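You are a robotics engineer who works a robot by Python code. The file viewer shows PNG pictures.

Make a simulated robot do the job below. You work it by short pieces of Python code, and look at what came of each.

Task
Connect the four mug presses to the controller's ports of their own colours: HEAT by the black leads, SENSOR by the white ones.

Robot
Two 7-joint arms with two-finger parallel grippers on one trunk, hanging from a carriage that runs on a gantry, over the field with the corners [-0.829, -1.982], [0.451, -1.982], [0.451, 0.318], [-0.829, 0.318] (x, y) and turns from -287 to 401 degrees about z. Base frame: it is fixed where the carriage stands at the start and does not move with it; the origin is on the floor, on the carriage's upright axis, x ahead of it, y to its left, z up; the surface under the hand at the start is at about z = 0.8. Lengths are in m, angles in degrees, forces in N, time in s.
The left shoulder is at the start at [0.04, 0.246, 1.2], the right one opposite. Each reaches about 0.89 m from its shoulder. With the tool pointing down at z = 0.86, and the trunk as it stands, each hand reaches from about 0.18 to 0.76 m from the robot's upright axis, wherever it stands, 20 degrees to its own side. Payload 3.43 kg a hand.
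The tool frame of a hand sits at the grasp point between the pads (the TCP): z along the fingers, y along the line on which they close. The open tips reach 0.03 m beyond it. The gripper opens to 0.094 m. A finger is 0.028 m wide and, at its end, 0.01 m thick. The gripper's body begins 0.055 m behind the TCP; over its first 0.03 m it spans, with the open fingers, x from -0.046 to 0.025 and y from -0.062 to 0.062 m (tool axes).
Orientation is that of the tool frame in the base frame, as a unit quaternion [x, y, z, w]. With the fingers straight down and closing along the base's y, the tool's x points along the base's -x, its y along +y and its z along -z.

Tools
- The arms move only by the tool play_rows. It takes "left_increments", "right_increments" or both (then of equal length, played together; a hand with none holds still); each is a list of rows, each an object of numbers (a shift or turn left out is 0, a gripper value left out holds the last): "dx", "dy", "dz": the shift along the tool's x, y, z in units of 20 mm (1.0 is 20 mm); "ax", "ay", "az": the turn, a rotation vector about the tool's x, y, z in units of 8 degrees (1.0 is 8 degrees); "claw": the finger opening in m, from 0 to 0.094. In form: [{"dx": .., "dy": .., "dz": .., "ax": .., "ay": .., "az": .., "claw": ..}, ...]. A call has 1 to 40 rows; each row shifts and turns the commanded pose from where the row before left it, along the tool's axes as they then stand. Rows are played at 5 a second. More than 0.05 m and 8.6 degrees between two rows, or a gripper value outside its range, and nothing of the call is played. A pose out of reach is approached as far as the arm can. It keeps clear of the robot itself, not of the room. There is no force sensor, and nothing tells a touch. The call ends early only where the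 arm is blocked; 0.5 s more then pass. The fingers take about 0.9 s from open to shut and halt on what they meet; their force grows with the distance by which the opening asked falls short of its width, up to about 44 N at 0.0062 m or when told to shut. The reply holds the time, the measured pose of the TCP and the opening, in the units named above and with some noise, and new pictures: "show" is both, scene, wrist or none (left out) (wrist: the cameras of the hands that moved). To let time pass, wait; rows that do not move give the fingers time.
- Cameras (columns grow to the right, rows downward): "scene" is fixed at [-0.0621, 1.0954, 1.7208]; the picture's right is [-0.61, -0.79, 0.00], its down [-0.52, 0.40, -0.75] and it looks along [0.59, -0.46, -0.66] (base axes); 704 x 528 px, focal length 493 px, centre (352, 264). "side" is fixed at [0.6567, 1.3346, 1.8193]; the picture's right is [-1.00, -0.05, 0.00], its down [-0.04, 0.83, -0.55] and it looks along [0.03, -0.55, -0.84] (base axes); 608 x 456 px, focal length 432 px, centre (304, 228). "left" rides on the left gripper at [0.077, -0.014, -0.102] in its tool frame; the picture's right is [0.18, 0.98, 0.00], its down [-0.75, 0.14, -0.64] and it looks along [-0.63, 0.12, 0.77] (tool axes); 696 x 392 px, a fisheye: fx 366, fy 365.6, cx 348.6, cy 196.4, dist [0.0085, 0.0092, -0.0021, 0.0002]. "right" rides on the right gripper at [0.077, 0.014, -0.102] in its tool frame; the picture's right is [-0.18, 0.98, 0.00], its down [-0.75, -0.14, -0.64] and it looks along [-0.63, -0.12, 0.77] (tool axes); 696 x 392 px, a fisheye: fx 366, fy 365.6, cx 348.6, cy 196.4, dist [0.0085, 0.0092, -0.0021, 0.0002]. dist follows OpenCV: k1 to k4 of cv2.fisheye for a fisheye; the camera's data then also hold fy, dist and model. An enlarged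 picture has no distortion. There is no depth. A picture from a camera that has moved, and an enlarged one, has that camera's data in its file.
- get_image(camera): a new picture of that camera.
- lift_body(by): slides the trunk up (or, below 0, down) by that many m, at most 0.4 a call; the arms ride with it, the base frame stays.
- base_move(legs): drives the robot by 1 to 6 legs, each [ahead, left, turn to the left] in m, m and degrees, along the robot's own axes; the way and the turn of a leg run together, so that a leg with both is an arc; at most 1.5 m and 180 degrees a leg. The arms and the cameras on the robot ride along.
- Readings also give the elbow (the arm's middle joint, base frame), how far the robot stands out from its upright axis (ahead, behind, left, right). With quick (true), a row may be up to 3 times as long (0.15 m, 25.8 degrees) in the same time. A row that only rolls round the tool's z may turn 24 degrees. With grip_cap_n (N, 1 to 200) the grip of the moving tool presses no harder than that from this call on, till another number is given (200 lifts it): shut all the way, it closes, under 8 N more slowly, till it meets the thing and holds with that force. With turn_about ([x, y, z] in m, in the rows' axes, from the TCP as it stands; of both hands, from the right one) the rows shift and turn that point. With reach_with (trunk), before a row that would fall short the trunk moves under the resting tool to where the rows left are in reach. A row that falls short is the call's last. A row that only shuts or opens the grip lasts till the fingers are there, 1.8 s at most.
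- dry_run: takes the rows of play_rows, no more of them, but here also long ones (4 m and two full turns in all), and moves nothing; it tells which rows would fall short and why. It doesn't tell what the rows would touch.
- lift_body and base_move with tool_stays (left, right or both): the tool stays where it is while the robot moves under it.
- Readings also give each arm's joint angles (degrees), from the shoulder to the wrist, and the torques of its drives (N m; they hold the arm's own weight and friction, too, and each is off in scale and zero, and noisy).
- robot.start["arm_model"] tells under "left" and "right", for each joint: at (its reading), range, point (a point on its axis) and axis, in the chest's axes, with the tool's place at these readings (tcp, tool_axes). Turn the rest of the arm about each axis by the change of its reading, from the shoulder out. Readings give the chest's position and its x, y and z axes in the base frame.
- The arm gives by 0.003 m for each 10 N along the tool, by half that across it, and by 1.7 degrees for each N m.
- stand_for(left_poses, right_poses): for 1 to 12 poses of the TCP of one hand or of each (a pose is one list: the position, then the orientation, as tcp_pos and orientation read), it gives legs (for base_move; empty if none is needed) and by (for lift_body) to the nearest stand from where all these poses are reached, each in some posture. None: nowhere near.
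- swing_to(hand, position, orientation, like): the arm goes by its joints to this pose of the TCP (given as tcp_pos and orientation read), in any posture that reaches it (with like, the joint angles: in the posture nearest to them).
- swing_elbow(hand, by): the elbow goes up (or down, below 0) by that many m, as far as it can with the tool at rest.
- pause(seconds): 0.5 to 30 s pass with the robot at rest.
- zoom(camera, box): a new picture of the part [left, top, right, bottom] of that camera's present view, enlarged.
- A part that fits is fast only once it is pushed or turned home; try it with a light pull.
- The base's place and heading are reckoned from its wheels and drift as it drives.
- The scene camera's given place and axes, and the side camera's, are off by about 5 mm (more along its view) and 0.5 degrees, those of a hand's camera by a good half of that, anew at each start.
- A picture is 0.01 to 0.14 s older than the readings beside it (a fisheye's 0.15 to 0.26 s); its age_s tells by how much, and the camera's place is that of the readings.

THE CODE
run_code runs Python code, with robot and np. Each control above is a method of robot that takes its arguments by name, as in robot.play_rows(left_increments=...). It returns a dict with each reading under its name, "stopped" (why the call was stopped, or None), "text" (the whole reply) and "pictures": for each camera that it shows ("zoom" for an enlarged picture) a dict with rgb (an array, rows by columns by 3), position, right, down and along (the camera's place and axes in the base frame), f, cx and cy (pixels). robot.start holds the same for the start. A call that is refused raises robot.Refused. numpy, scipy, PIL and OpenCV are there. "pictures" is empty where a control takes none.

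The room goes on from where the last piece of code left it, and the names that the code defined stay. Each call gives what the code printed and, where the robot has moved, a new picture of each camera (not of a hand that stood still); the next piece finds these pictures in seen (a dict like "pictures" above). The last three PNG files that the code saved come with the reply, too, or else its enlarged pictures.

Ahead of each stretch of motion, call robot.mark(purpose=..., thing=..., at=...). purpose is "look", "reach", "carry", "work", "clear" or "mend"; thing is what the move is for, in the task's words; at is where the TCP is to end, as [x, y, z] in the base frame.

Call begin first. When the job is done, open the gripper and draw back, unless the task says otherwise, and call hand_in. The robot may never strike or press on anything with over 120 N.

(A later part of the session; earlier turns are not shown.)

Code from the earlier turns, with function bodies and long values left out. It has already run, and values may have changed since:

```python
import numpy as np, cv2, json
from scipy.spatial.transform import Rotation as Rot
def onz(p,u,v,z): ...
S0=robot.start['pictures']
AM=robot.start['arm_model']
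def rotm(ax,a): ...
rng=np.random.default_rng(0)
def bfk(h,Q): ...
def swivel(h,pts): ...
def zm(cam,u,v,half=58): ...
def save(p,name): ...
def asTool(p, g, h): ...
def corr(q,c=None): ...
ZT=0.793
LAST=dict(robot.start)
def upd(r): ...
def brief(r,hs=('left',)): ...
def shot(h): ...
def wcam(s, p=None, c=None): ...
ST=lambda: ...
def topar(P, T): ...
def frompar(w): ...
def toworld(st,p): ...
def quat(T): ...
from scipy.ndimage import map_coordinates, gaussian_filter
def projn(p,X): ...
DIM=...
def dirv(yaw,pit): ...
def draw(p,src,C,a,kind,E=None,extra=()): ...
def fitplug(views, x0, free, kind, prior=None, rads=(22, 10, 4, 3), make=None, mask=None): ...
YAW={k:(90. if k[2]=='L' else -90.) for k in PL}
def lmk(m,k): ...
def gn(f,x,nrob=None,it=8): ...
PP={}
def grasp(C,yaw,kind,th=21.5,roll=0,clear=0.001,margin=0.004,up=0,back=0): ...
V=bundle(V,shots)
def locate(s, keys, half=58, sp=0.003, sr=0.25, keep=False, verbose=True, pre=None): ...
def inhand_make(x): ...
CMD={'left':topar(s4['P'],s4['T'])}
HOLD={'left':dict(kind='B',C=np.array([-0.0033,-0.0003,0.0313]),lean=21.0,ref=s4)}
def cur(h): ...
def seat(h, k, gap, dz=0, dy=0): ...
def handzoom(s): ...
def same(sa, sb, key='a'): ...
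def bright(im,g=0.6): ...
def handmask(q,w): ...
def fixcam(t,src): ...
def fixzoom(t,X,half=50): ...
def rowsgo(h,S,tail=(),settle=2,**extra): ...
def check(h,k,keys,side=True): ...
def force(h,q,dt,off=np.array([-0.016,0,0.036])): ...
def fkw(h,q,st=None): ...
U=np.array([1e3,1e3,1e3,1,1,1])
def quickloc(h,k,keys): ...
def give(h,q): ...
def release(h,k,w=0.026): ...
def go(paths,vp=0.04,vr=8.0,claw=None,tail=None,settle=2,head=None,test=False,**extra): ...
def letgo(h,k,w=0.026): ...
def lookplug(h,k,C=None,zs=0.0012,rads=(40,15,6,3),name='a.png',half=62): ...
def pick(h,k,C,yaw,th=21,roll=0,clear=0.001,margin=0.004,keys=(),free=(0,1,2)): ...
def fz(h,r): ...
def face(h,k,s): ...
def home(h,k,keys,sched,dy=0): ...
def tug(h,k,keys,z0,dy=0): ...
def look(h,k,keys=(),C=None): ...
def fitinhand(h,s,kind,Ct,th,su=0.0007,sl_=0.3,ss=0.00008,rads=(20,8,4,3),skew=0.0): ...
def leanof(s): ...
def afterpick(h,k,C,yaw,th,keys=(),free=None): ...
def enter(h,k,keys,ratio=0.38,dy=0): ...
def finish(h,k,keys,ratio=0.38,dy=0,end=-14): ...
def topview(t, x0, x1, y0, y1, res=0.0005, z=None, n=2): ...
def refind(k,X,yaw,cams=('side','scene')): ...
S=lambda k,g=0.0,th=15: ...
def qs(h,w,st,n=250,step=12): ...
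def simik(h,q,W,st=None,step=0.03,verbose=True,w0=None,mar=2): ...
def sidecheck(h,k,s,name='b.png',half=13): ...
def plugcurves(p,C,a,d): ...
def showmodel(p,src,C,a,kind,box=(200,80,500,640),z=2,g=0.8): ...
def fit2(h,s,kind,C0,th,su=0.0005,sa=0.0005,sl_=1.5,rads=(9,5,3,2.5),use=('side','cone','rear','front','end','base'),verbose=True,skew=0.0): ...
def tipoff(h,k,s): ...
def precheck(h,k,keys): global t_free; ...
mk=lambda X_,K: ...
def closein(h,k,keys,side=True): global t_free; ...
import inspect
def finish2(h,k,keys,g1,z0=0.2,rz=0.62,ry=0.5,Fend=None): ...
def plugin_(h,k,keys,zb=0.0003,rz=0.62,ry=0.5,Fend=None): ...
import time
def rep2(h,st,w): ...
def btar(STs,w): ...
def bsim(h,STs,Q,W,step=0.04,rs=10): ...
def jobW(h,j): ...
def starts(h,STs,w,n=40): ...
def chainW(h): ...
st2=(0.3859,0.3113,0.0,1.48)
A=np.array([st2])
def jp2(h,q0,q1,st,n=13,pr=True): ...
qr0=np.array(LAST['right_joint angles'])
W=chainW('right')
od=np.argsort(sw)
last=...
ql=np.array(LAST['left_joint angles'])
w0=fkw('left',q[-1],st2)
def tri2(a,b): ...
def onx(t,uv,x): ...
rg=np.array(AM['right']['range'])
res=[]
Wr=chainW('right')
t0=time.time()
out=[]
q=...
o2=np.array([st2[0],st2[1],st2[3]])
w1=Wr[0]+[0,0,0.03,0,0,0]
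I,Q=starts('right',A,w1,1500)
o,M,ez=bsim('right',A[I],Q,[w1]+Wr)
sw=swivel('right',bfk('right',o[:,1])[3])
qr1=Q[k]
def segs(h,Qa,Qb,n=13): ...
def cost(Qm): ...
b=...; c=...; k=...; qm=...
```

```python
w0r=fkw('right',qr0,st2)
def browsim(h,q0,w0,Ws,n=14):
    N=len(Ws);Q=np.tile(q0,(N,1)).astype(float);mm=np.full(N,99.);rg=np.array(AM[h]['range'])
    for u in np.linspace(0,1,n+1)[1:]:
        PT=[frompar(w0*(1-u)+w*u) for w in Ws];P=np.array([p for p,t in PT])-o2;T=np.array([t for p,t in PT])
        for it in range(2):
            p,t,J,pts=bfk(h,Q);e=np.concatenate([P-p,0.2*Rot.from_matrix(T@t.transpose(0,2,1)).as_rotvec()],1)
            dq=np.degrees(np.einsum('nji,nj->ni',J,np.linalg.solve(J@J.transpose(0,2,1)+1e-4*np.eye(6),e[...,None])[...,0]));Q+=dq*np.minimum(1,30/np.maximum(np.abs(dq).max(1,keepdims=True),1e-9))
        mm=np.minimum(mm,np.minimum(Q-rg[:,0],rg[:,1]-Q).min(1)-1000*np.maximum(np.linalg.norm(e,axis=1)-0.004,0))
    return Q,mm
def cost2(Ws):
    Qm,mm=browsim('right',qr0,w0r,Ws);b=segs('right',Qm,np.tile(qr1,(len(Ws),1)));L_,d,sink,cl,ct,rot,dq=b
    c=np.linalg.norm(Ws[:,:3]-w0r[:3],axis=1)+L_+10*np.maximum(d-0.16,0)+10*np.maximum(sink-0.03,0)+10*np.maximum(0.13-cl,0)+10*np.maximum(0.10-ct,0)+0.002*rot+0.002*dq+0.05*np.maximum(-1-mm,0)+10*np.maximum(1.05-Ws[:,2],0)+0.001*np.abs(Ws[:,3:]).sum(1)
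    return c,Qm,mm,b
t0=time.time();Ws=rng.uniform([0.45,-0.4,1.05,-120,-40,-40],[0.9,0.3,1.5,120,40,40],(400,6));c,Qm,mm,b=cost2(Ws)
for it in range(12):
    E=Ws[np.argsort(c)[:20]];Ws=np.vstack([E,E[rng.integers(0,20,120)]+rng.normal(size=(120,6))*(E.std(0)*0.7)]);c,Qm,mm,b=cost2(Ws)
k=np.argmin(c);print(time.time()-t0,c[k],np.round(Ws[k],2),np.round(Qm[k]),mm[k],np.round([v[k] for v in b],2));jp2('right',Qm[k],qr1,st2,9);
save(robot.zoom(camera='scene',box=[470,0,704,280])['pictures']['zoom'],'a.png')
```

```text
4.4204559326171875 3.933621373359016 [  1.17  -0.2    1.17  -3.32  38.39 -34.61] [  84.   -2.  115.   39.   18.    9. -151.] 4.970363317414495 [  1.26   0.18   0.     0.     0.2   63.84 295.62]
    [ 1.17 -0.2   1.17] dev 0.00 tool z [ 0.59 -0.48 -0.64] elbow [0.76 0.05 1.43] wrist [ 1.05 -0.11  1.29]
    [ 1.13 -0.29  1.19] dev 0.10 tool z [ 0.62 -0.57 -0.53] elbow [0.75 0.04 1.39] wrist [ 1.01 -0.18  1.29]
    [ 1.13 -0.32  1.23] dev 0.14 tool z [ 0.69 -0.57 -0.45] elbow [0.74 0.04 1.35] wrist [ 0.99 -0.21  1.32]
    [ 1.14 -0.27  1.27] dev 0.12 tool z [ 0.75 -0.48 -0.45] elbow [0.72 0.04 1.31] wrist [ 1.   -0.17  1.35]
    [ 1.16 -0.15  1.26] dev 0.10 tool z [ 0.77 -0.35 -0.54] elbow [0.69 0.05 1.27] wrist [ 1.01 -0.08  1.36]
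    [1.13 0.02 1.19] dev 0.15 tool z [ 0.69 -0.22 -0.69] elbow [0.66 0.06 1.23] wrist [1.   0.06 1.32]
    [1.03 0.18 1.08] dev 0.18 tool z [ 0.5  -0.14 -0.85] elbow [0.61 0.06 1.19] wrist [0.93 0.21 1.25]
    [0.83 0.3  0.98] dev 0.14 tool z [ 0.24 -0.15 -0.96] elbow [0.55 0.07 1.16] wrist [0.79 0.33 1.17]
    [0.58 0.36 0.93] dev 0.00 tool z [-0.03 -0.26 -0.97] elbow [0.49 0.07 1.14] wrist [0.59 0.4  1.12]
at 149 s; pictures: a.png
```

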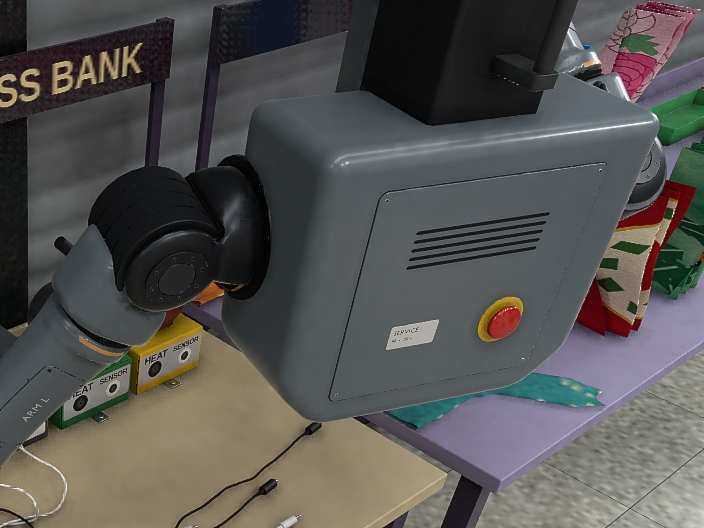

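```python
def cost(Qm):
    N=len(Qm);a=segs('right',np.tile(qr0,(N,1)),Qm);b=segs('right',Qm,np.tile(qr1,(N,1)));c=0
    for L_,d,sink,cl,ct,rot,dq in(a,b):c=c+L_+10*np.maximum(d-0.165,0)+10*np.maximum(sink-0.025,0)+10*np.maximum(0.14-cl,0)+10*np.maximum(0.12-ct,0)+0.002*rot+0.001*dq
    return c+0.05*np.maximum(6-np.minimum(Qm-rg[:,0],rg[:,1]-Qm).min(1),0),a,b
Qm=np.vstack([qm+rng.normal(size=(700,7))*25,rng.uniform(rg[:,0],rg[:,1],(700,7))]);c,_,_=cost(Qm)
for it in range(30):
    E=Qm[np.argsort(c)[:40]];Qm=np.vstack([E,E[rng.integers(0,40,300)]+rng.normal(size=(300,7))*(E.std(0)*0.7+0.7)]);c,a,b=cost(Qm)
k=np.argmin(c);qm=Qm[k];print(round(c[k],3),np.round(qm),np.round([v[k] for v in a],2),np.round([v[k] for v in b],2),np.round(fkw('right',qm,st2),2))
jp2('right',qr0,qm,st2,7);jp2('right',qm,qr1,st2,7)
save(topview('scene',0.53,0.65,0.27,0.45,0.0002,z=ZT+0.003),'a.png')
src,p=fixzoom('scene',PP['W3R'],25);save(src,'b.png')
```

```text
2.026 [-40.  -7.  19. 135.  78. -60.  32.] [  0.8    0.16   0.     0.14   0.14  57.92 175.25] [  0.75   0.16   0.     0.17   0.14  38.13 112.88] [   0.49   -0.19    1.06 -122.37   32.03   21.9 ]
    [ 0.93 -0.06  1.46] dev 0.00 tool z [-0. -0. -1.] elbow [0.68 0.11 1.7 ] wrist [ 0.93 -0.06  1.65]
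    [ 0.85 -0.15  1.26] dev 0.11 tool z [-0.23 -0.02 -0.97] elbow [0.75 0.1  1.56] wrist [ 0.89 -0.15  1.45]
    [ 0.72 -0.24  1.15] dev 0.13 tool z [-0.4  -0.2  -0.89] elbow [0.76 0.09 1.4 ] wrist [ 0.8  -0.2   1.32]
    [ 0.61 -0.31  1.14] dev 0.15 tool z [-0.48 -0.49 -0.73] elbow [0.68 0.09 1.26] wrist [ 0.7  -0.22  1.27]
    [ 0.56 -0.33  1.14] dev 0.16 tool z [-0.37 -0.74 -0.56] elbow [0.55 0.09 1.16] wrist [ 0.63 -0.19  1.25]
    [ 0.55 -0.3   1.12] dev 0.12 tool z [-0.13 -0.81 -0.57] elbow [0.39 0.09 1.14] wrist [ 0.57 -0.14  1.22]
    [ 0.49 -0.19  1.06] dev 0.00 tool z [-0.02 -0.62 -0.79] elbow [0.23 0.1  1.2 ] wrist [ 0.49 -0.07  1.21]
    [ 0.49 -0.19  1.06] dev 0.00 tool z [-0.02 -0.62 -0.79] elbow [0.23 0.1  1.2 ] wrist [ 0.49 -0.07  1.21]
    [ 0.62 -0.07  1.  ] dev 0.11 tool z [ 0.2  -0.32 -0.92] elbow [0.27 0.09 1.18] wrist [ 0.58 -0.    1.17]
    [0.7  0.08 0.98] dev 0.16 tool z [ 0.27 -0.03 -0.96] elbow [0.32 0.09 1.16] wrist [0.65 0.09 1.16]
    [0.72 0.22 0.99] dev 0.16 tool z [ 0.19  0.17 -0.97] elbow [0.36 0.09 1.15] wrist [0.68 0.19 1.17]
    [0.69 0.33 0.99] dev 0.12 tool z [ 0.05  0.2  -0.98] elbow [0.4  0.08 1.14] wrist [0.68 0.29 1.17]
    [0.63 0.37 0.97] dev 0.06 tool z [-0.05  0.04 -1.  ] elbow [0.45 0.08 1.14] wrist [0.64 0.36 1.16]
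    [0.58 0.36 0.93] dev 0.00 tool z [-0.03 -0.26 -0.97] elbow [0.49 0.07 1.14] wrist [0.59 0.4  1.12]
at 149 s; pictures: a.png, b.png
```

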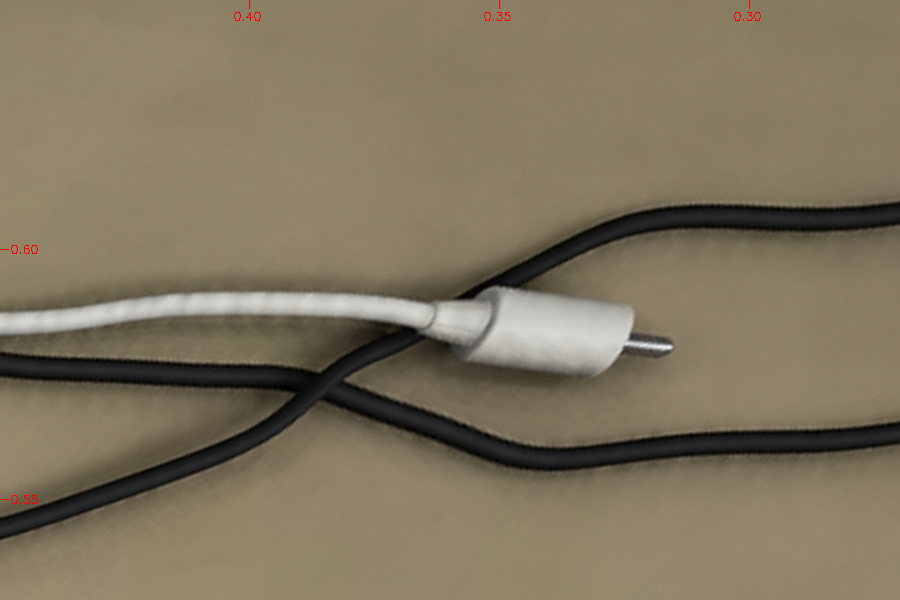

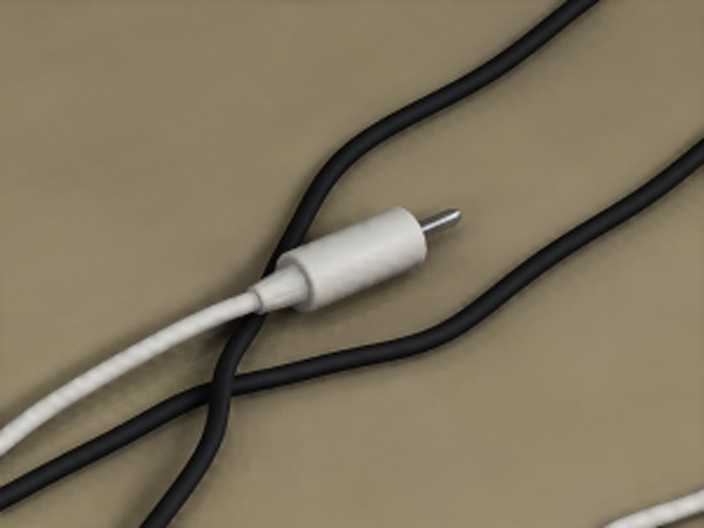

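```python
robot.mark(purpose='clear',thing='let go of the seated plug',at=[0.82,1.005,0.91])
letgo('left','prS',0.023)
c=cur('left');r=go({'left':[c+[-0.012,0,0.025,0,0,0],c+[-0.032,0,0.045,0,0,0]]},vp=0.03,settle=0)
robot.mark(purpose='reach',thing='both plugs of the white lead for green SENSOR',at=[0.62,1.10,0.93])
r=upd(robot.lift_body(by=0.142));brief(r,('left','right'))
r=upd(robot.base_move(legs=[[0,0,20.1]]));brief(r,('left','right'))
CMD.pop('left',None);HOLD.pop('left',None)
```

```text
released None 0.0233
stopped: None | t 150.6 | base [0.3858, 0.3113, -20.1] chest z 1.3374
left [0.8208, 1.0067, 0.9136] [-0.001, 0.992, 0.001, 0.126] w 0.0233 q [15.0, 28.3, 93.6, 71.3, -31.8, -95.2, -42.0] elbow [0.6412, 0.6803, 1.0644]
left rows 2 cmd [ 0.8203  1.0052  0.9131  0.0686 14.7846  0.    ] reading-cmd [ 0.5  1.5  0.5  0.1 -0.3  0.1] tq [2.42, 17.92, -2.55, 8.41, -0.17, 0.24, 0.23]
stopped: None | t 152.9 | base [0.3858, 0.3113, -20.1] chest z 1.4798
left [0.8224, 1.007, 1.0544] [-0.001, 0.992, 0.0, 0.126] w 0.0233 q [14.9, 28.3, 93.3, 71.2, -30.8, -95.1, -42.7] elbow [0.6404, 0.6821, 1.2062]
right [0.7654, -0.2257, 1.4614] [0.176, 0.984, 0.0, 0.0] w 0.0942 q [134.1, -11.2, 121.5, 74.9, 84.0, 46.6, -143.7] elbow [0.5916, 0.0196, 1.7038]
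stopped: None | t 154.6 | base [0.3873, 0.3099, -0.1] chest z 1.4798
left [0.5578, 1.1135, 1.0542] [-0.175, 0.976, 0.023, 0.124] w 0.0233 q [15.0, 28.3, 93.3, 71.3, -30.8, -95.3, -42.7] elbow [0.5005, 0.7437, 1.2061]
right [0.9264, -0.0636, 1.462] [0.001, 1.0, 0.0, 0.001] w 0.0942 q [134.1, -11.2, 121.5, 74.8, 84.0, 46.7, -143.7] elbow [0.6776, 0.1038, 1.7044]
at 155 s; pictures: scene, right, left, side
```

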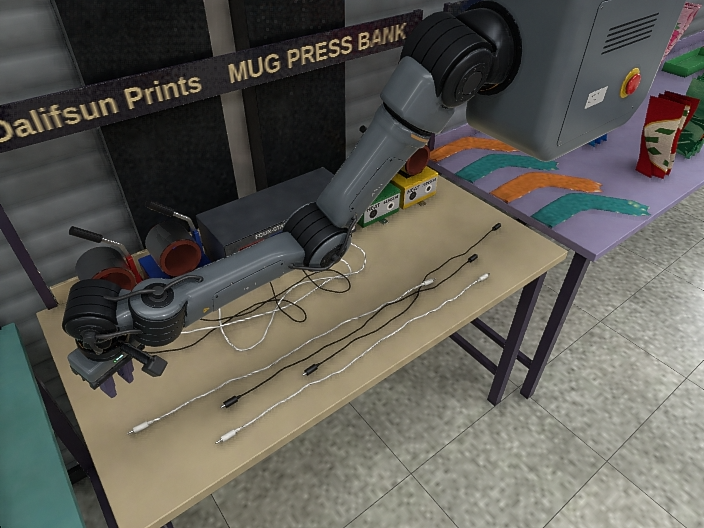

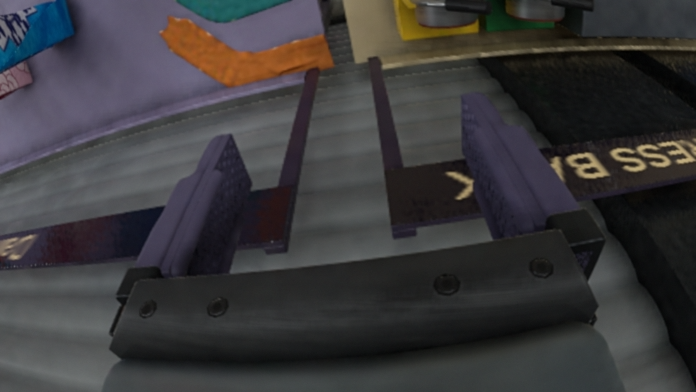

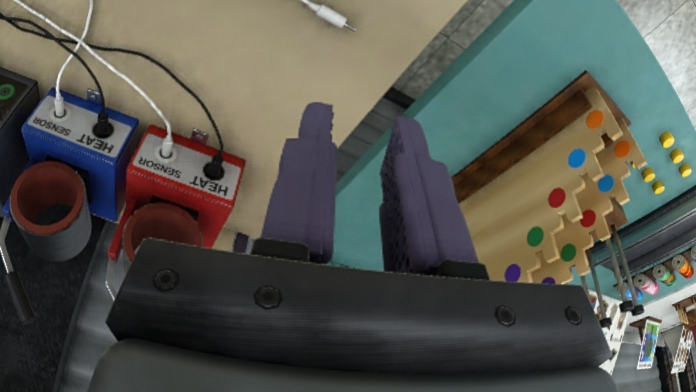

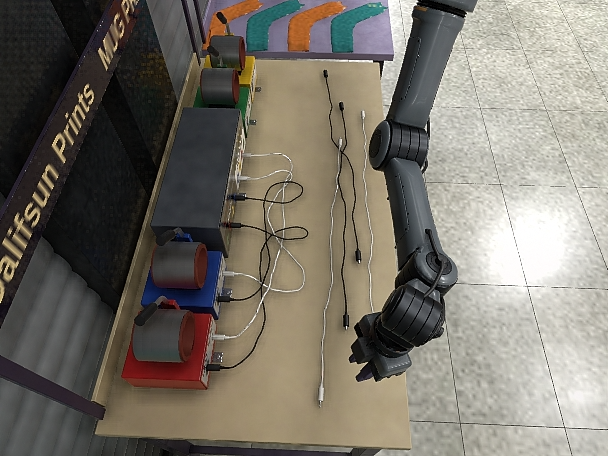

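```python
def ray2(t,uv):
    p=fixcam(t,S0[t]);d=p['along']+p['right']*(uv[0]-p['cx'])/p['f']+p['down']*(uv[1]-p['cy'])/p['f'];return p['position'],d
def onz2(t,uv,z):
    o,d=ray2(t,uv);return o+d*(z-o[2])/d[2]
for nm,b_,t_ in(('red bag',(658,176),(672,96)),('blue',(597,142),(600,120))):
    B_=onz2('scene',b_,0.80);o,d=ray2('scene',t_);tt=(B_[:2]-o[:2])@d[:2]/(d[:2]@d[:2]);print(nm,B_,o+d*tt)
s=shot('left');e=locate(s,('prS','prH','pbS','pbH'),half=30,sp=0.01,sr=0.6)
ims=[]
for k in('prH','prS','pbH','pbS','crH','cbH','cbS','crS'):
    src,p=fixzoom('side',lmk(V['m'],k)-[0.015,0,0],16);d=DIM['B' if k[2]=='H' else 'W']
    ims.append(cv2.resize(draw(p,{'rgb':bright(src['rgb'])},lmk(V['m'],k)-[d['L']/2,0,0],np.array([1.,0,0]),'B' if k[2]=='H' else 'W',None),(456,342)))
save(np.vstack([np.hstack(ims[:4]),np.hstack(ims[4:])]),'a.png')
```

```text
red bag [ 0.4881 -0.7031  0.8   ] [ 0.5486 -0.6823  1.0785]
blue [ 0.7654 -0.7596  0.8   ] [ 0.7808 -0.7526  0.8887]
shot 66 tool from cam [0.5562 1.1151 1.0547] reading-cam mm [ 1.61 -1.56 -0.53] rot deg [ 0.03  0.17 -0.02]
located [ 0.5572  1.1115  1.0541 20.2291 14.6023 -0.1263] shift mm [ 1.   -3.52 -0.68] deg [-0.13  0.   -0.14] sd [2.66 2.39 3.34] 
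   n [('prS', 113), ('prH', 87), ('pbS', 114), ('pbH', 85)] res [-0.  -0.  -0.5  0.1  0.1  0.  -0.1 -0.  -0.3  0.1  0.1  0.1]
at 155 s; pictures: a.png
```

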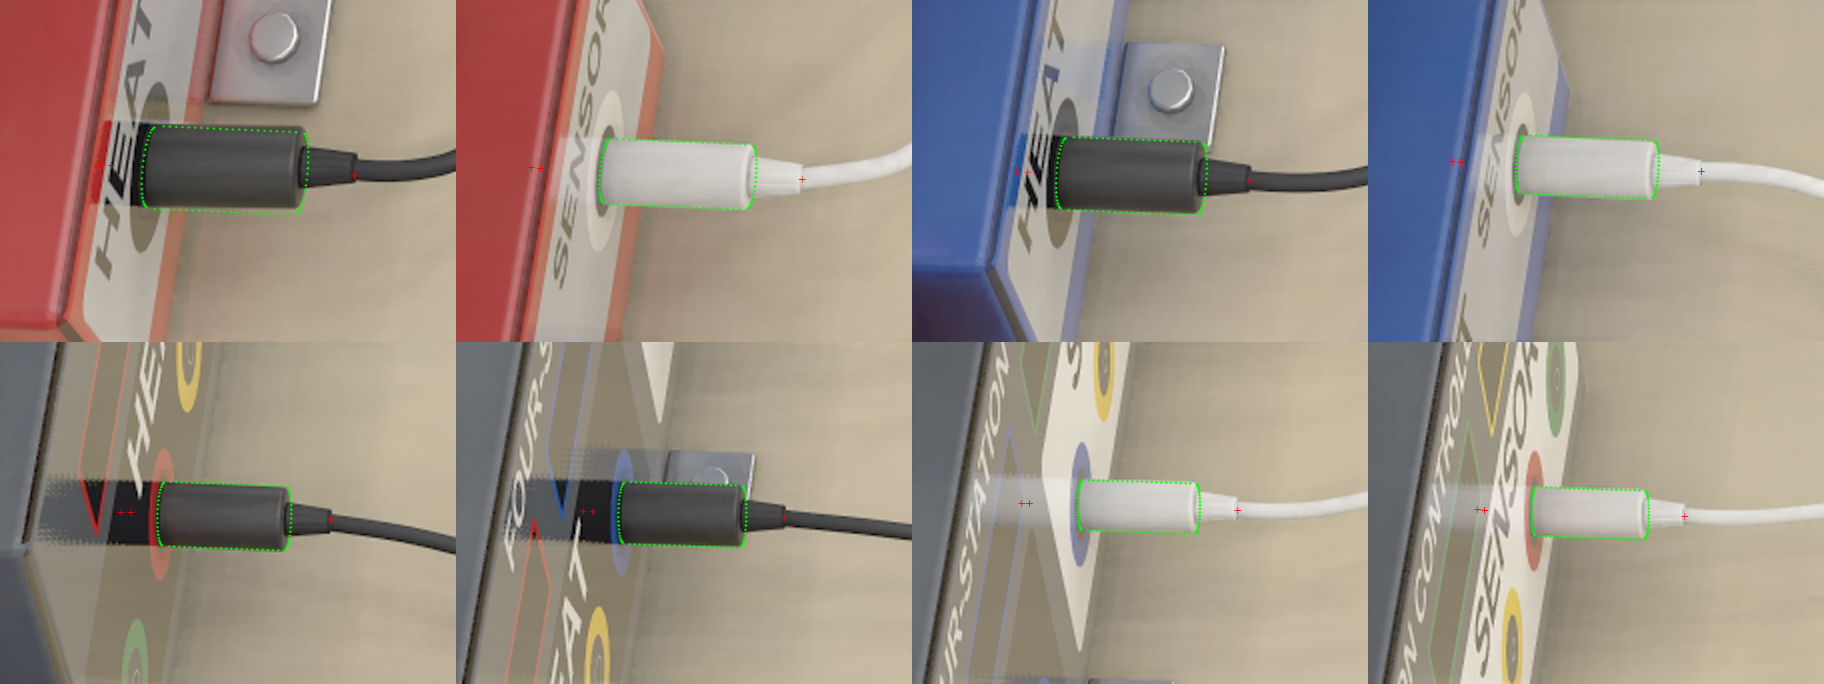

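```python
st2=ST();A=np.array([st2]);o2=np.array([st2[0],st2[1],st2[3]])
for k in('W3L','W4L','B3L','B4L','W4R','B3R','B4R'):refind(k,PP[k],YAW[k])
d=DIM['W'];views=[]
for t in('side','scene'):
    src,p=fixzoom(t,PP['W3R'],45);views.append((p,src))
x,Es,m,n=fitplug(views,[*PP['W3R'],-97,0,d['R'],d['L']],[0,1,2,3,4],'W',rads=(10,5,3));print('W3R',x,m,n);PP['W3R']=x[:3].copy();YAW['W3R']=x[3];pitchR=x[4]
save(draw(views[0][0],views[0][1],x[:3],dirv(x[3],x[4]),'W',Es[0]),'a.png');save(draw(views[1][0],views[1][1],x[:3],dirv(x[3],x[4]),'W',Es[1]),'b.png')
gl=grasp(PP['W3L'],YAW['W3L'],'W',21,0,0.0012,0.004,up=0.028,back=0.002)
Wl=chainW('left');I,Q=starts('left',A,gl,600);o,M,ez=bsim('left',A[I],Q,[gl]+Wl[1:]);sw=swivel('left',bfk('left',Q)[3]);od=np.argsort(sw);last=-99
for b in od:
    if -10<sw[b]<60 and sw[b]-last>4:last=sw[b];print(round(sw[b],1),np.round(Q[b]),[int(M[b,max(0,8*j-1):8*j+7].min()) for j in range(4)])
ql1=Q[np.argmin(np.abs(sw-18))];jp2('left',LAST['left_joint angles'],ql1,st2,7);
```

```text
W3L [ 0.6254  1.1142  0.8075 86.7911] med 0.24 156 | free dz -0.2 pitch -0.3
W4L [ 0.4997  0.9807  0.8075 90.1633] med 0.31 99 | free dz -1.3 pitch 3.1
B3L [ 0.5671  0.9406  0.8087 90.7045] med 0.32 145 | free dz -0.1 pitch 0.3
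B4L [ 0.5328  0.7575  0.8087 93.4901] med 0.30 153 | free dz -0.2 pitch 0.5
W4R [  0.5037   0.2104   0.8075 -90.1018] med 0.31 154 | free dz -0.3 pitch 0.4
B3R [  0.5753   0.1735   0.8087 -83.8131] med 0.27 161 | free dz -0.4 pitch 0.4
B4R [  0.6318   0.0027   0.8087 -83.0099] med 0.28 163 | free dz -0.4 pitch 0.4
W3R [  0.581    0.3449   0.8083 -94.6571  -3.7238   0.0061   0.0282] 0.2162695380345575 147
-9.9 [ 14.  25.  67.  41.  15. -48.   4.] [5, 3, 13, 6]
-5.5 [ 13.  25.  65.  42.  13. -49.   8.] [10, 8, 16, 10]
0.2 [ 11.  26.  62.  42.   9. -50.  15.] [15, 9, 19, 13]
5.3 [  9.  26.  59.  43.   6. -50.  20.] [19, 12, 21, 16]
9.4 [  7.  27.  57.  43.   3. -51.  25.] [22, 18, 23, 18]
14.2 [  6.  28.  55.  43.  -1. -51.  30.] [24, 18, 24, 20]
18.3 [  5.  29.  53.  43.  -3. -51.  35.] [25, 17, 26, 22]
22.4 [  3.  30.  51.  42.  -6. -50.  39.] [24, 16, 27, 24]
27.1 [  2.  31.  48.  42.  -9. -50.  45.] [24, 15, 29, 26]
31.3 [  1.  32.  46.  42. -12. -49.  49.] [23, 14, 31, 29]
35.4 [  0.  33.  44.  41. -14. -48.  54.] [22, 14, 32, 29]
40.3 [ -1.  35.  41.  41. -17. -47.  59.] [21, 13, 33, 28]
47.6 [ -2.  37.  37.  40. -21. -45.  66.] [20, 13, 34, 25]
52.6 [ -2.  39.  33.  39. -23. -44.  71.] [19, 13, 33, 24]
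57.3 [ -3.  40.  30.  39. -25. -42.  75.] [19, 13, 32, 22]
    [0.56 1.11 1.05] dev 0.00 tool z [ 0.23  0.09 -0.97] elbow [0.5  0.74 1.21] wrist [0.51 1.1  1.24]
    [0.59 1.12 1.03] dev 0.02 tool z [ 0.22  0.12 -0.97] elbow [0.49 0.74 1.2 ] wrist [0.55 1.1  1.21]
    [0.62 1.12 1.  ] dev 0.04 tool z [ 0.2   0.15 -0.97] elbow [0.49 0.74 1.2 ] wrist [0.58 1.09 1.19]
    [0.63 1.12 0.97] dev 0.04 tool z [ 0.17  0.19 -0.97] elbow [0.49 0.74 1.2 ] wrist [0.6  1.08 1.15]
    [0.64 1.11 0.93] dev 0.04 tool z [ 0.12  0.24 -0.96] elbow [0.48 0.74 1.2 ] wrist [0.62 1.07 1.12]
    [0.64 1.11 0.9 ] dev 0.02 tool z [ 0.07  0.29 -0.95] elbow [0.48 0.74 1.2 ] wrist [0.62 1.05 1.08]
    [0.62 1.1  0.86] dev 0.00 tool z [ 0.02  0.36 -0.93] elbow [0.47 0.74 1.2 ] wrist [0.62 1.03 1.04]
at 155 s; pictures: a.png, b.png
```

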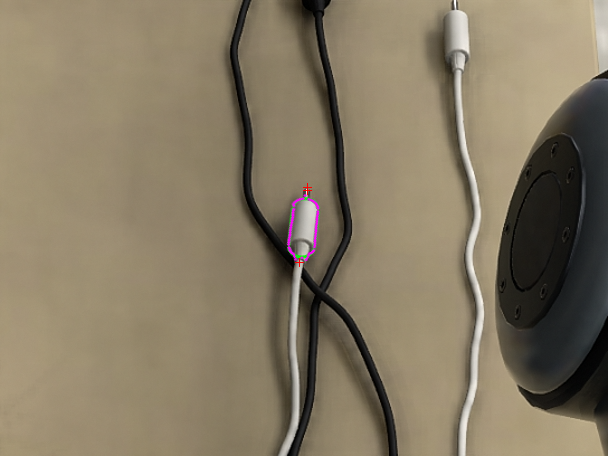

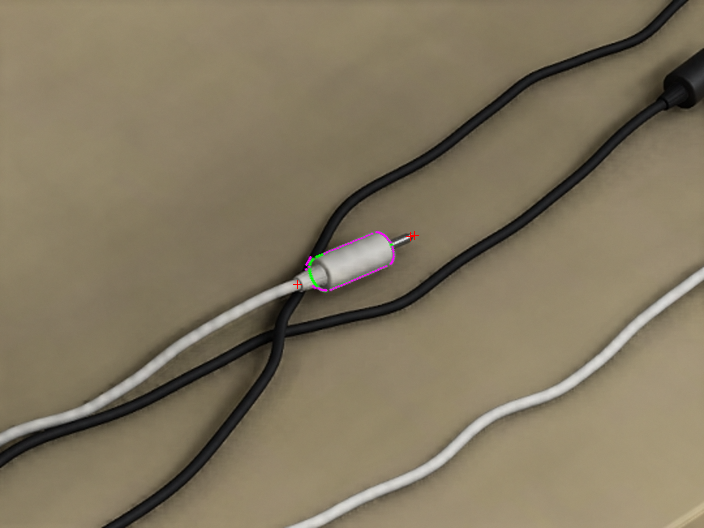

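```python
def swing(h,q,w=None):
    w=fkw(h,q) if w is None else w;P,T=frompar(w)
    r=upd(robot.swing_to(hand=h,position=[float(v) for v in P],orientation=quat(T),like=[float(v) for v in q]));brief(r,(h,));CMD[h]=np.array(w).copy();return r
Wr=chainW('right');w1=grasp(PP['W3R'],YAW['W3R'],'W',13,0,0.0012,0.004,up=0.09)
I,Q=starts('right',A,w1,1500);o,M,ez=bsim('right',A[I],Q,[w1]+Wr);sw=swivel('right',bfk('right',o[:,1])[3]);k=np.argmin(np.abs(sw-10.3)+100*(M.min(1)<0));qr1=Q[k];print(qr1,M[k].min(),w1)
qr0=np.array(LAST['right_joint angles']);print(jp2('right',qr0,qm,st2,25,False)[0],jp2('right',qm,qr1,st2,25,False)[0])
robot.mark(purpose='reach',thing='right-hand plug of the white lead for green SENSOR',at=[float(v) for v in w1[:3]])
r=swing('right',qm)
if r['stopped'] is None and np.abs(np.array(r['right_joint angles'])-qm).max()<12:
    r=swing('right',qr1,w1)
```

```text
[   7.1224    5.4891  -78.837    92.8939   28.3929 -103.4468  143.9677] 11.553217918042506 [  0.5818   0.3551   0.9253 -94.6571  13.       0.    ]
0.16482540452289435 0.16646211256793997
stopped: None | t 161.4 | base [0.3873, 0.3099, -0.1] chest z 1.4809
right [0.4888, -0.1924, 1.0584] [0.851, 0.41, -0.149, 0.292] w 0.0942 q [-39.1, -9.4, 20.8, 134.9, 74.2, -59.1, 31.8] elbow [0.2376, 0.1123, 1.2007]
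stopped: None | t 164.9 | base [0.3873, 0.3099, -0.1] chest z 1.4802
right [0.5822, 0.3541, 0.9264] [0.73, 0.674, -0.08, 0.077] w 0.0942 q [7.2, 5.8, -79.0, 93.1, 29.1, -103.2, 143.3] elbow [0.4749, 0.0595, 1.1455]
at 165 s; pictures: scene, right, side
```

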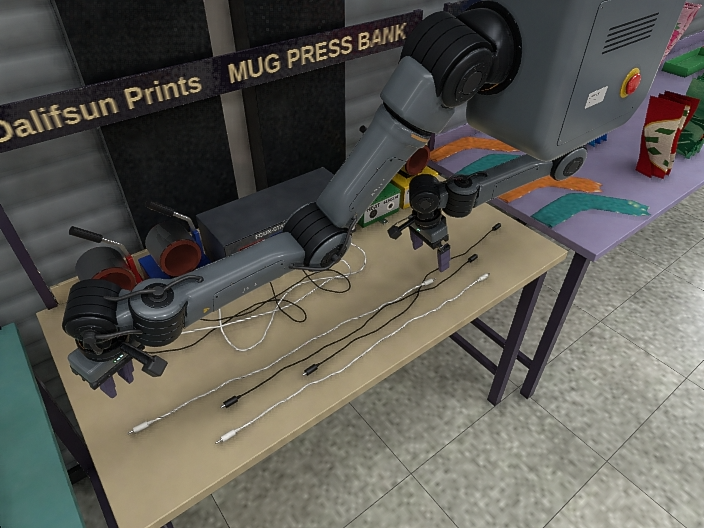

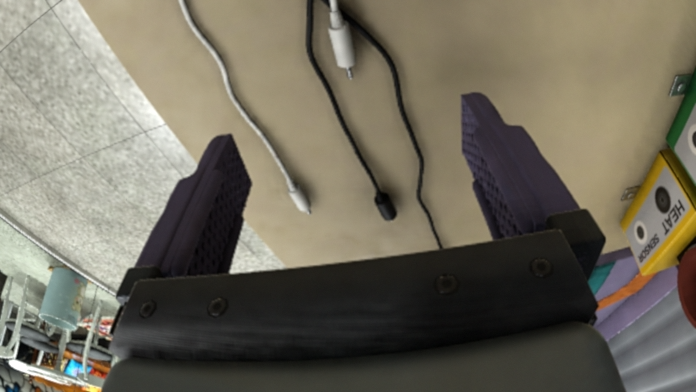

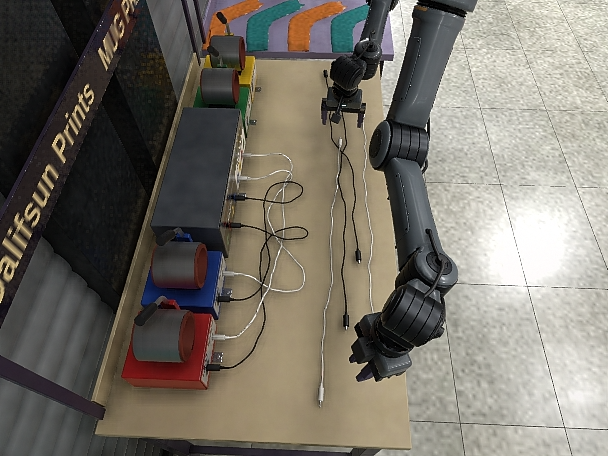

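```python
sR0=shot('right');locate(sR0,('pyH','pyS'),half=30,keep=True)
robot.mark(purpose='reach',thing='left-hand plug of the white lead for green SENSOR',at=[float(v) for v in gl[:3]])
r=swing('left',ql1,gl)
gr=grasp(PP['W3R'],YAW['W3R'],'W',13,0,0.0012,0.004,up=0.028,back=0.002)
robot.mark(purpose='reach',thing='right-hand plug of the white lead for green SENSOR',at=[float(v) for v in gr[:3]])
r=go({'right':[gr]},vp=0.018,claw={'right':(0,0.021)},settle=3)
sl=look('left','W3L',());save(sl['im'],'b.png')
sr=look('right','W3R',())
```

```text
shot 67 tool from cam [0.582  0.3539 0.9251] reading-cam mm [0.16 0.16 1.29] rot deg [ 0.17 -0.08 -0.05]
located [  0.5813   0.3536   0.925  -94.5293  12.845    0.1773] shift mm [-0.72 -0.31 -0.09] deg [ 0.09  0.01 -0.04] sd [1.45 0.95 1.45] 
   n [('pyH', 142), ('pyS', 146)] res [ 0.   0.1  0.4 -0.  -0.1 -0.2]
stopped: None | t 167.0 | base [0.3873, 0.3099, -0.1] chest z 1.4802
left [0.6235, 1.0996, 0.8635] [-0.676, 0.713, 0.127, 0.132] w 0.0233 q [4.9, 28.2, 53.1, 42.9, -2.0, -50.7, 33.5] elbow [0.4693, 0.7397, 1.1952]
stopped: None | t 168.9 | base [0.3873, 0.3099, -0.1] chest z 1.4802
right [0.5809, 0.3566, 0.8638] [0.73, 0.674, -0.083, 0.076] w 0.0212 q [3.2, 2.2, -74.8, 80.7, 28.4, -92.5, 140.3] elbow [0.4512, 0.0813, 1.1411]
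right rows 9 cmd [  0.582    0.3571   0.8633 -94.6571  13.       0.    ] reading-cmd [-1.1 -0.5  0.5  0.1 -0.1 -0.1] tq [4.66, -8.18, -0.37, 10.01, 0.28, 0.16, 0.06]
shot 68 tool from cam [0.6237 1.0992 0.8631] reading-cam mm [-0.32  0.32  0.39] rot deg [-0.09  0.06  0.03]
W3L [ 0.6276  1.1155  0.8077 86.7688] vs map mm [2.1 1.4 0.2] med 0.34 71 | free: dz 0.64 pitch -1.1
shot 69 tool from cam [0.5796 0.3559 0.8641] reading-cam mm [ 1.27  0.75 -0.28] rot deg [0.19 0.01 0.02]
W3R [  0.5821   0.3496   0.8092 -93.7334] vs map mm [1.1 4.7 0.9] med 0.26 65 | free: dz 1.61 pitch 0.6
at 169 s; pictures: scene, right, left, side, b.png, a.png
```

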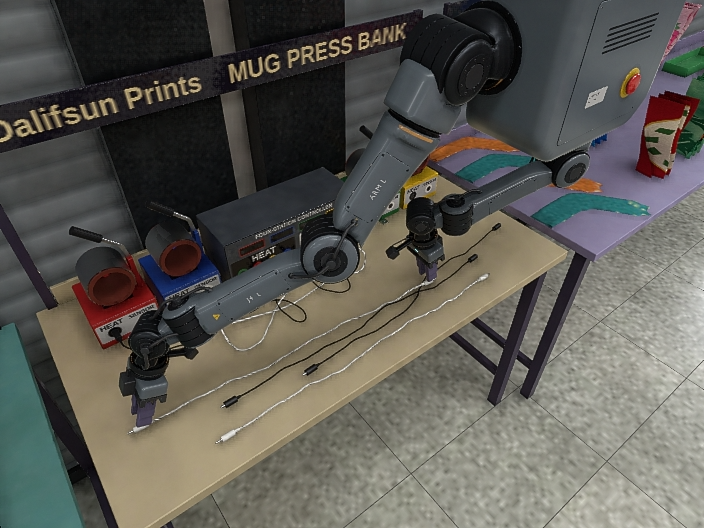

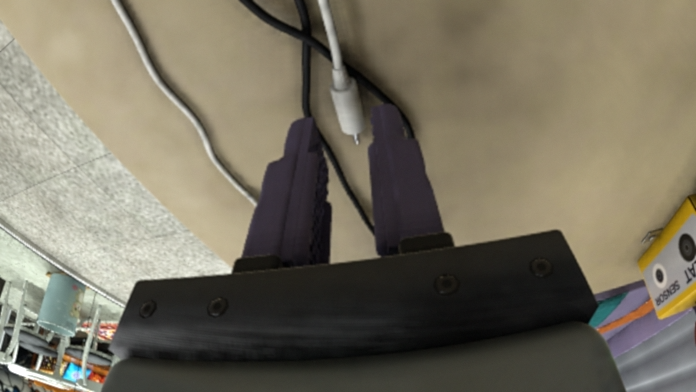

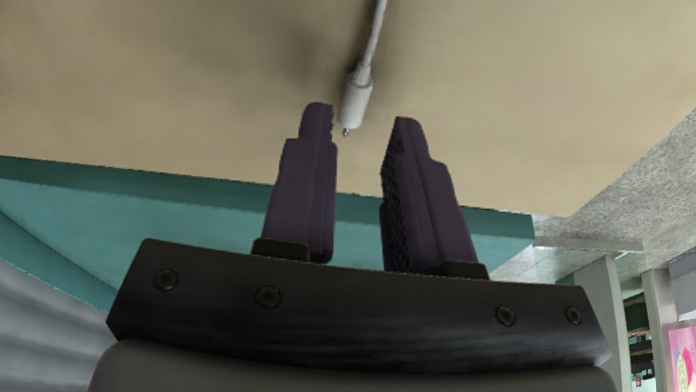

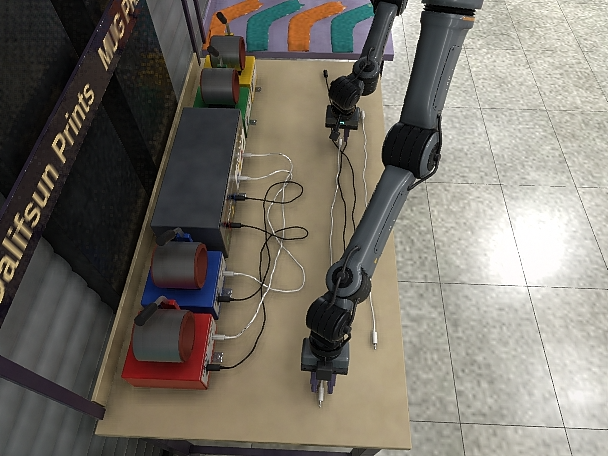

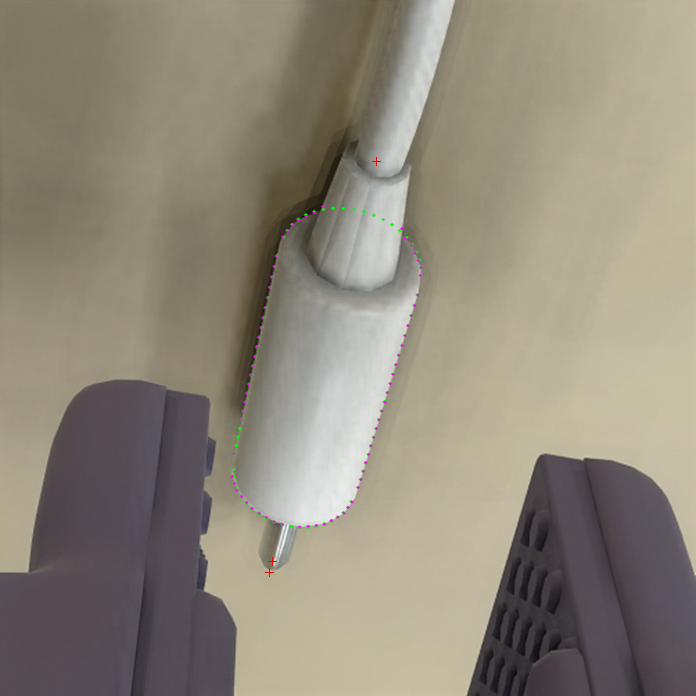

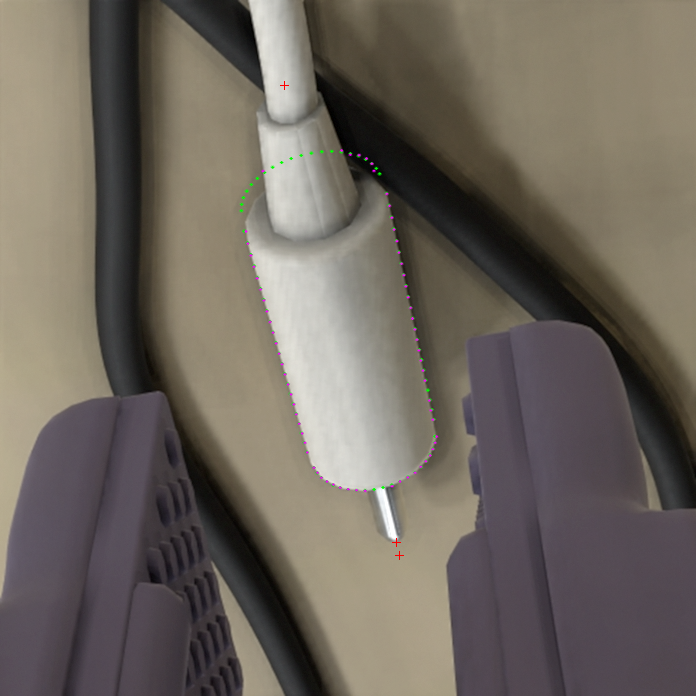

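```python
def fitw(s,kind,x0,sig,rads=(14,7,4,2.5),use=('side','cone','rear','front','end','base')):
    # plug in the world from one hand picture; x=[x,y,z,yaw,pitch], priors sig about x0
    h=s['h'];src=s['a'];p=wcam(s,src);q=corr(asTool(src,s['g'],h));d=DIM[kind];hm_=handmask(q,s['w']);F=gaussian_filter(np.sqrt(np.asarray(src['rgb'],np.float32)+4)*16,(1,1,0))
    sc=np.array([1,1,1,1e3,1e3]);x0=np.array(x0,float);y=np.zeros(5)
    def mk(y):x=x0+y*sc;return s['T'].T@(x[:3]-s['P']),s['T'].T@dirv(x[3],x[4])
    for rad in rads:
        C,a=mk(y);E=[]
        for n,X in plugcurves(q,C,a,d):
            uv=projn(q,X);t=np.gradient(uv,axis=0);nn=np.stack([t[:,1],-t[:,0]],1);nn/=np.linalg.norm(nn,axis=1,keepdims=True);tt=t/np.linalg.norm(t,axis=1,keepdims=True);ts=np.arange(-rad-1,rad+1.01,0.5);v=0
            for o in(-2,0,2):
                pts=uv[:,None]+ts[None,:,None]*nn[:,None]+o*tt[:,None];v=v+np.stack([map_coordinates(F[...,c],[pts[...,1]-.5,pts[...,0]-.5],order=1) for c in range(3)],2)/3
            g=np.linalg.norm(np.gradient(v,axis=1),axis=2)*2;j=g[:,2:-2].argmax(1)+2;i=np.arange(len(j));gm=g[i,j]
            E.append((uv+ts[j][:,None]*nn,nn,(gm>2.5)&(gm>=g[i,j-1])&(gm>=g[i,j+1])&hm_(X,None)&(n in use),{'side':.7,'cone':.6,'rear':.6,'front':.8,'end':.5,'base':.4}[n]))
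        def f(y):
            C,a=mk(y);return np.r_[np.concatenate([(((projn(q,X)-e)*nn).sum(1)*w)[ok] for (n,X),(e,nn,ok,w) in zip(plugcurves(q,C,a,d),E)])/max(1,rad/3),y*sc/np.array(sig)]
        so=gn(f,y,sum(int(e[2].sum()) for e in E));y=so.x
    x=x0+y*sc;C,a=mk(y);print('fitw',np.round(x,4),'n',[int(e[2].sum()) for e in E],'med %.2f'%np.median(np.abs(so.fun[:-5])),'sd',np.round(np.sqrt(np.diag(np.linalg.inv(so.jac.T@so.jac)))*1e3,2))
    return x,showmodel(q,src,C,a,kind,(190,60,510,600),z=2)
print(np.round(CMD['right'],4));sr['P'],sr['T']=sr['P0'],sr['T0'];sr.pop('P0');sr.pop('T0');locate(sr,('pyS','pyH'),half=30);print('loc-cmd',np.round((topar(sr['P'],sr['T'])-CMD['right'])*U,2))
x0=sr['x'][:5].copy();x0[:3]+=sr['P']-CMD['right'][:3]+[0,-0.0008,0];x0[4]=-3
xr,im1=fitw(sr,'W',x0,[.003,.003,.003,3,3])
x0=sl['x'][:5].copy();xl,im2=fitw(sl,'W',x0,[.003,.003,.003,3,3]);save(np.hstack([im1,im2]),'a.png')
p=wcam(sr,sr['a'])
for uv in((200,5),(260,48),(330,105),(400,170),(470,230),(540,288),(600,335),(670,420),(112,150),(120,330)):
    X=onz(p,*uv,ZT+0.0022);print(uv,np.round(rotm([0,0,1],np.radians(-xr[3]))@(X-xr[:3])*1e3,1))
```

```text
[  0.582    0.3571   0.8633 -94.6571  13.       0.    ]
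pyH out of view
located [  0.581    0.3551   0.8641 -94.5778  13.1118  -0.0237] shift mm [ 1.33 -0.79  0.02] deg [-0.   -0.    0.02] sd [1.81 2.15 1.62] 
   n [('pyS', 146)] res [ 0.   0.  -0.6]
loc-cmd [-1.03 -2.03  0.78  0.08  0.11 -0.02]
fitw [  0.5808   0.3456   0.8085 -94.0413  -2.8554] n [14, 8, 5, 14, 8, 6, 19, 9, 8] med 0.37 sd [0.06 0.3  0.37 0.09 0.29]
fitw [ 0.6275  1.1163  0.8069 86.889   0.3143] n [14, 8, 6, 14, 8, 6, 19, 7, 11] med 0.38 sd [0.03 0.35 0.33 0.09 0.28]
(200, 5) [-30.3  -5.7  -4.9]
(260, 48) [-25.7  -1.9  -4.9]
(330, 105) [-19.6   2.6  -4.9]
(400, 170) [-12.3   7.3  -4.9]
(470, 230) [-5.  12.3 -4.9]
(540, 288) [ 2.6 17.7 -4.9]
(600, 335) [ 9.1 22.6 -4.9]
(670, 420) [21.  28.5 -4.9]
(112, 150) [-19.4 -16.1  -4.9]
(120, 330) [ -1.3 -20.6  -4.9]
at 169 s; pictures: a.png
```

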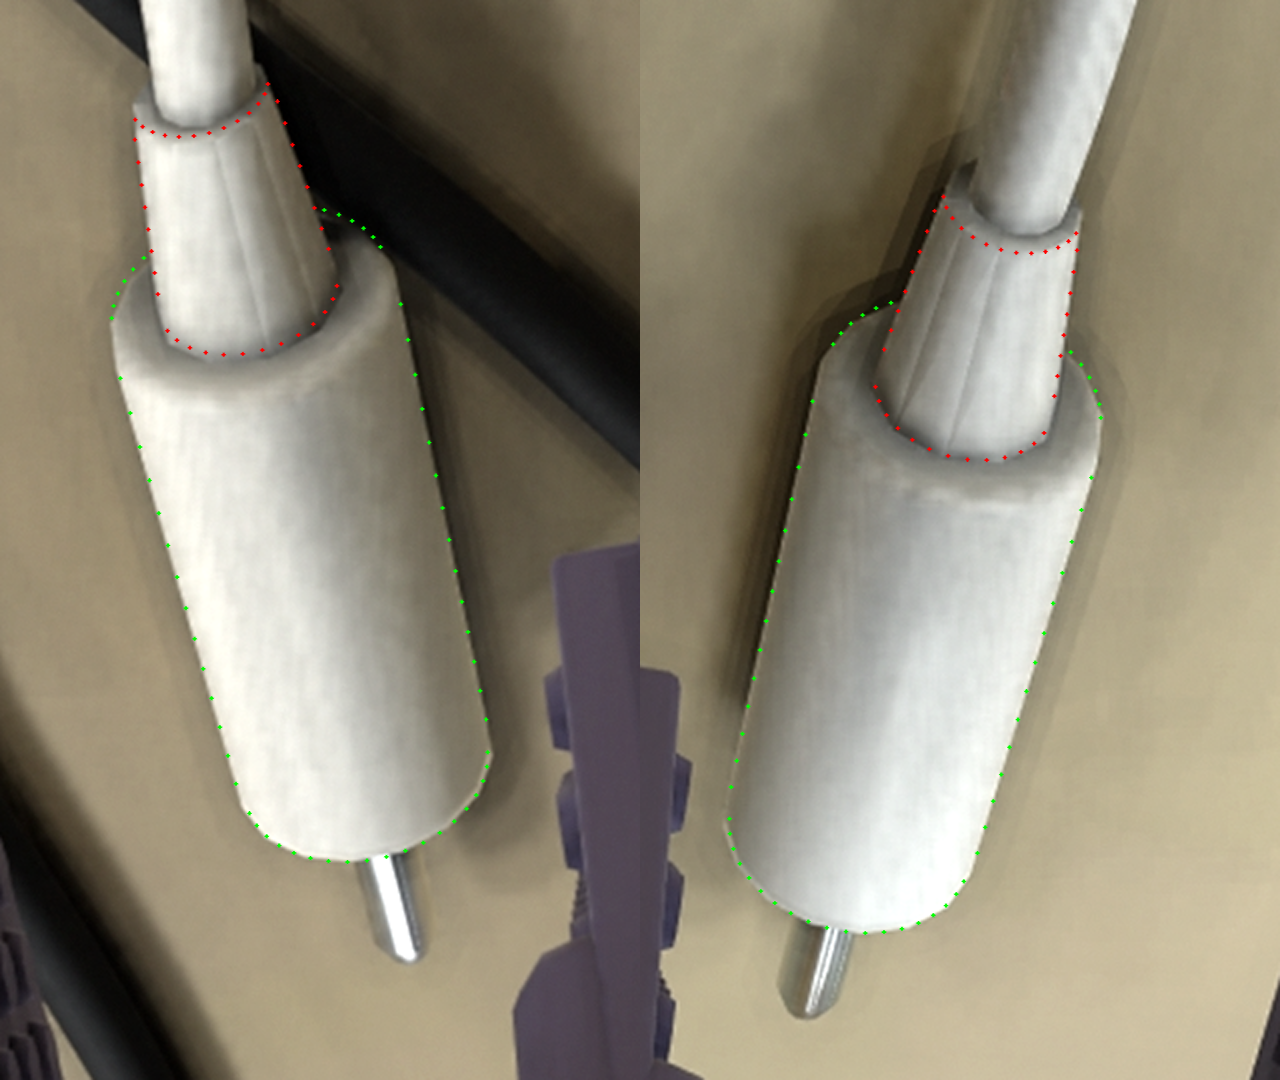

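```python
def handzoom(s):
    s['a']=zm(s['h'],*((360,140) if s['h']=='left' else (343,142)),58)
_src=inspect.getsource(fit2).replace("(270,90,490,620)","((270,90,490,620) if h=='left' else (206,70,446,620))");exec(_src)
CMD['right']=topar(sr['P'],sr['T']);Cl=np.array([0.6275,1.1159,0.8073]);Cr=xr[:3].copy()
g_l=grasp(Cl,86.85,'W',21,0,0.0012,0.004);g_r=grasp(Cr,xr[3],'W',13,0,0.0014,0.007);print(g_l,g_r)
robot.mark(purpose='reach',thing='both plugs of the white lead for green SENSOR',at=[float(v) for v in g_r[:3]])
r=go({'left':[g_l],'right':[g_r]},vp=0.014,tail=[{'dx':0.0},{'claw':0.0}],settle=2)
s1l=afterpick('left','W3L',Cl,86.85,21,());f=fit2('left',s1l,'W',HOLD['left']['C'],HOLD['left']['lean'])
s1r=shot('right');s1r['P'],s1r['T']=frompar(CMD['right']);handzoom(s1r);Ct=s1r['T'].T@(Cr-s1r['P']);print('right expected',Ct*1e3,leanof(s1r)+3)
f2=fit2('right',s1r,'W',Ct,leanof(s1r)+3,su=0.001,sa=0.001,sl_=3,rads=(20,9,5,3,2.5));save(s1r['a'],'b.png');save(f['im'],'c.png');save(f2['im'],'a.png')
```

```text
[ 0.6268  1.1023  0.835  86.85   21.      0.    ] [  0.5817   0.3588   0.8357 -94.0413  13.       0.    ]
stopped: None | t 171.7 | base [0.3873, 0.3099, -0.1] chest z 1.4802
left [0.6263, 1.1036, 0.8344] [-0.676, 0.714, 0.128, 0.132] w 0.0104 q [11.0, 33.7, 50.1, 25.6, -0.8, -41.0, 32.5] elbow [0.4943, 0.7668, 1.2221]
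right [0.5825, 0.3614, 0.8354] [0.727, 0.677, -0.083, 0.075] w 0.011 q [1.9, -0.8, -72.1, 73.4, 27.0, -87.0, 139.1] elbow [0.4469, 0.1044, 1.1431]
left rows 8 cmd [ 0.6268  1.1023  0.835  86.85   21.      0.    ] reading-cmd [-0.5  1.3 -0.6  0.1  0.2  0.2] tq [5.55, 17.15, 0.75, 7.51, 0.28, 0.3, 0.17]
right rows 8 cmd [  0.5817   0.3588   0.8357 -94.0413  13.       0.    ] reading-cmd [ 0.8  2.6 -0.3 -0.1 -0.2 -0.2] tq [5.15, -8.3, -0.3, 9.11, 0.39, 0.67, 0.0]
shot 70 tool from cam [0.6271 1.1027 0.8357] reading-cam mm [-0.85  0.92 -1.3 ] rot deg [-0.08  0.09  0.08]
expected in hand [-2.81  0.   30.74] lean 21.227068456773747
fit along,side,up,lean,skew [-0.83 -0.34  0.27 21.19 -0.07] sd [0.3  0.06 0.26 0.24 0.11] n [15, 4, 8] med 0.49 C [-2.13 -0.34 30.19]
along,side,up,lean,skew [ 0.19 -0.4   0.05 20.2  -0.3 ] sd [0.28 0.07 0.23 0.26 0.14] n [0, 8, 2, 10, 8, 6, 3, 13, 10] med 0.38 tip side -0.54 up 0.54
shot 71 tool from cam [0.5816 0.3615 0.8338] reading-cam mm [ 0.85 -0.14  1.64] rot deg [ 0.09 -0.08  0.06]
right expected [-6.8122  0.     29.5043] 15.898539452055084
along,side,up,lean,skew [ 0.99  0.13 -0.16 16.26 -0.49] sd [0.36 0.07 0.33 0.24 0.12] n [11, 8, 6, 0, 8, 2, 6, 13, 7] med 0.36 tip side -0.11 up -0.34
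at 172 s; pictures: scene, right, left, side, b.png, c.png, a.png
```

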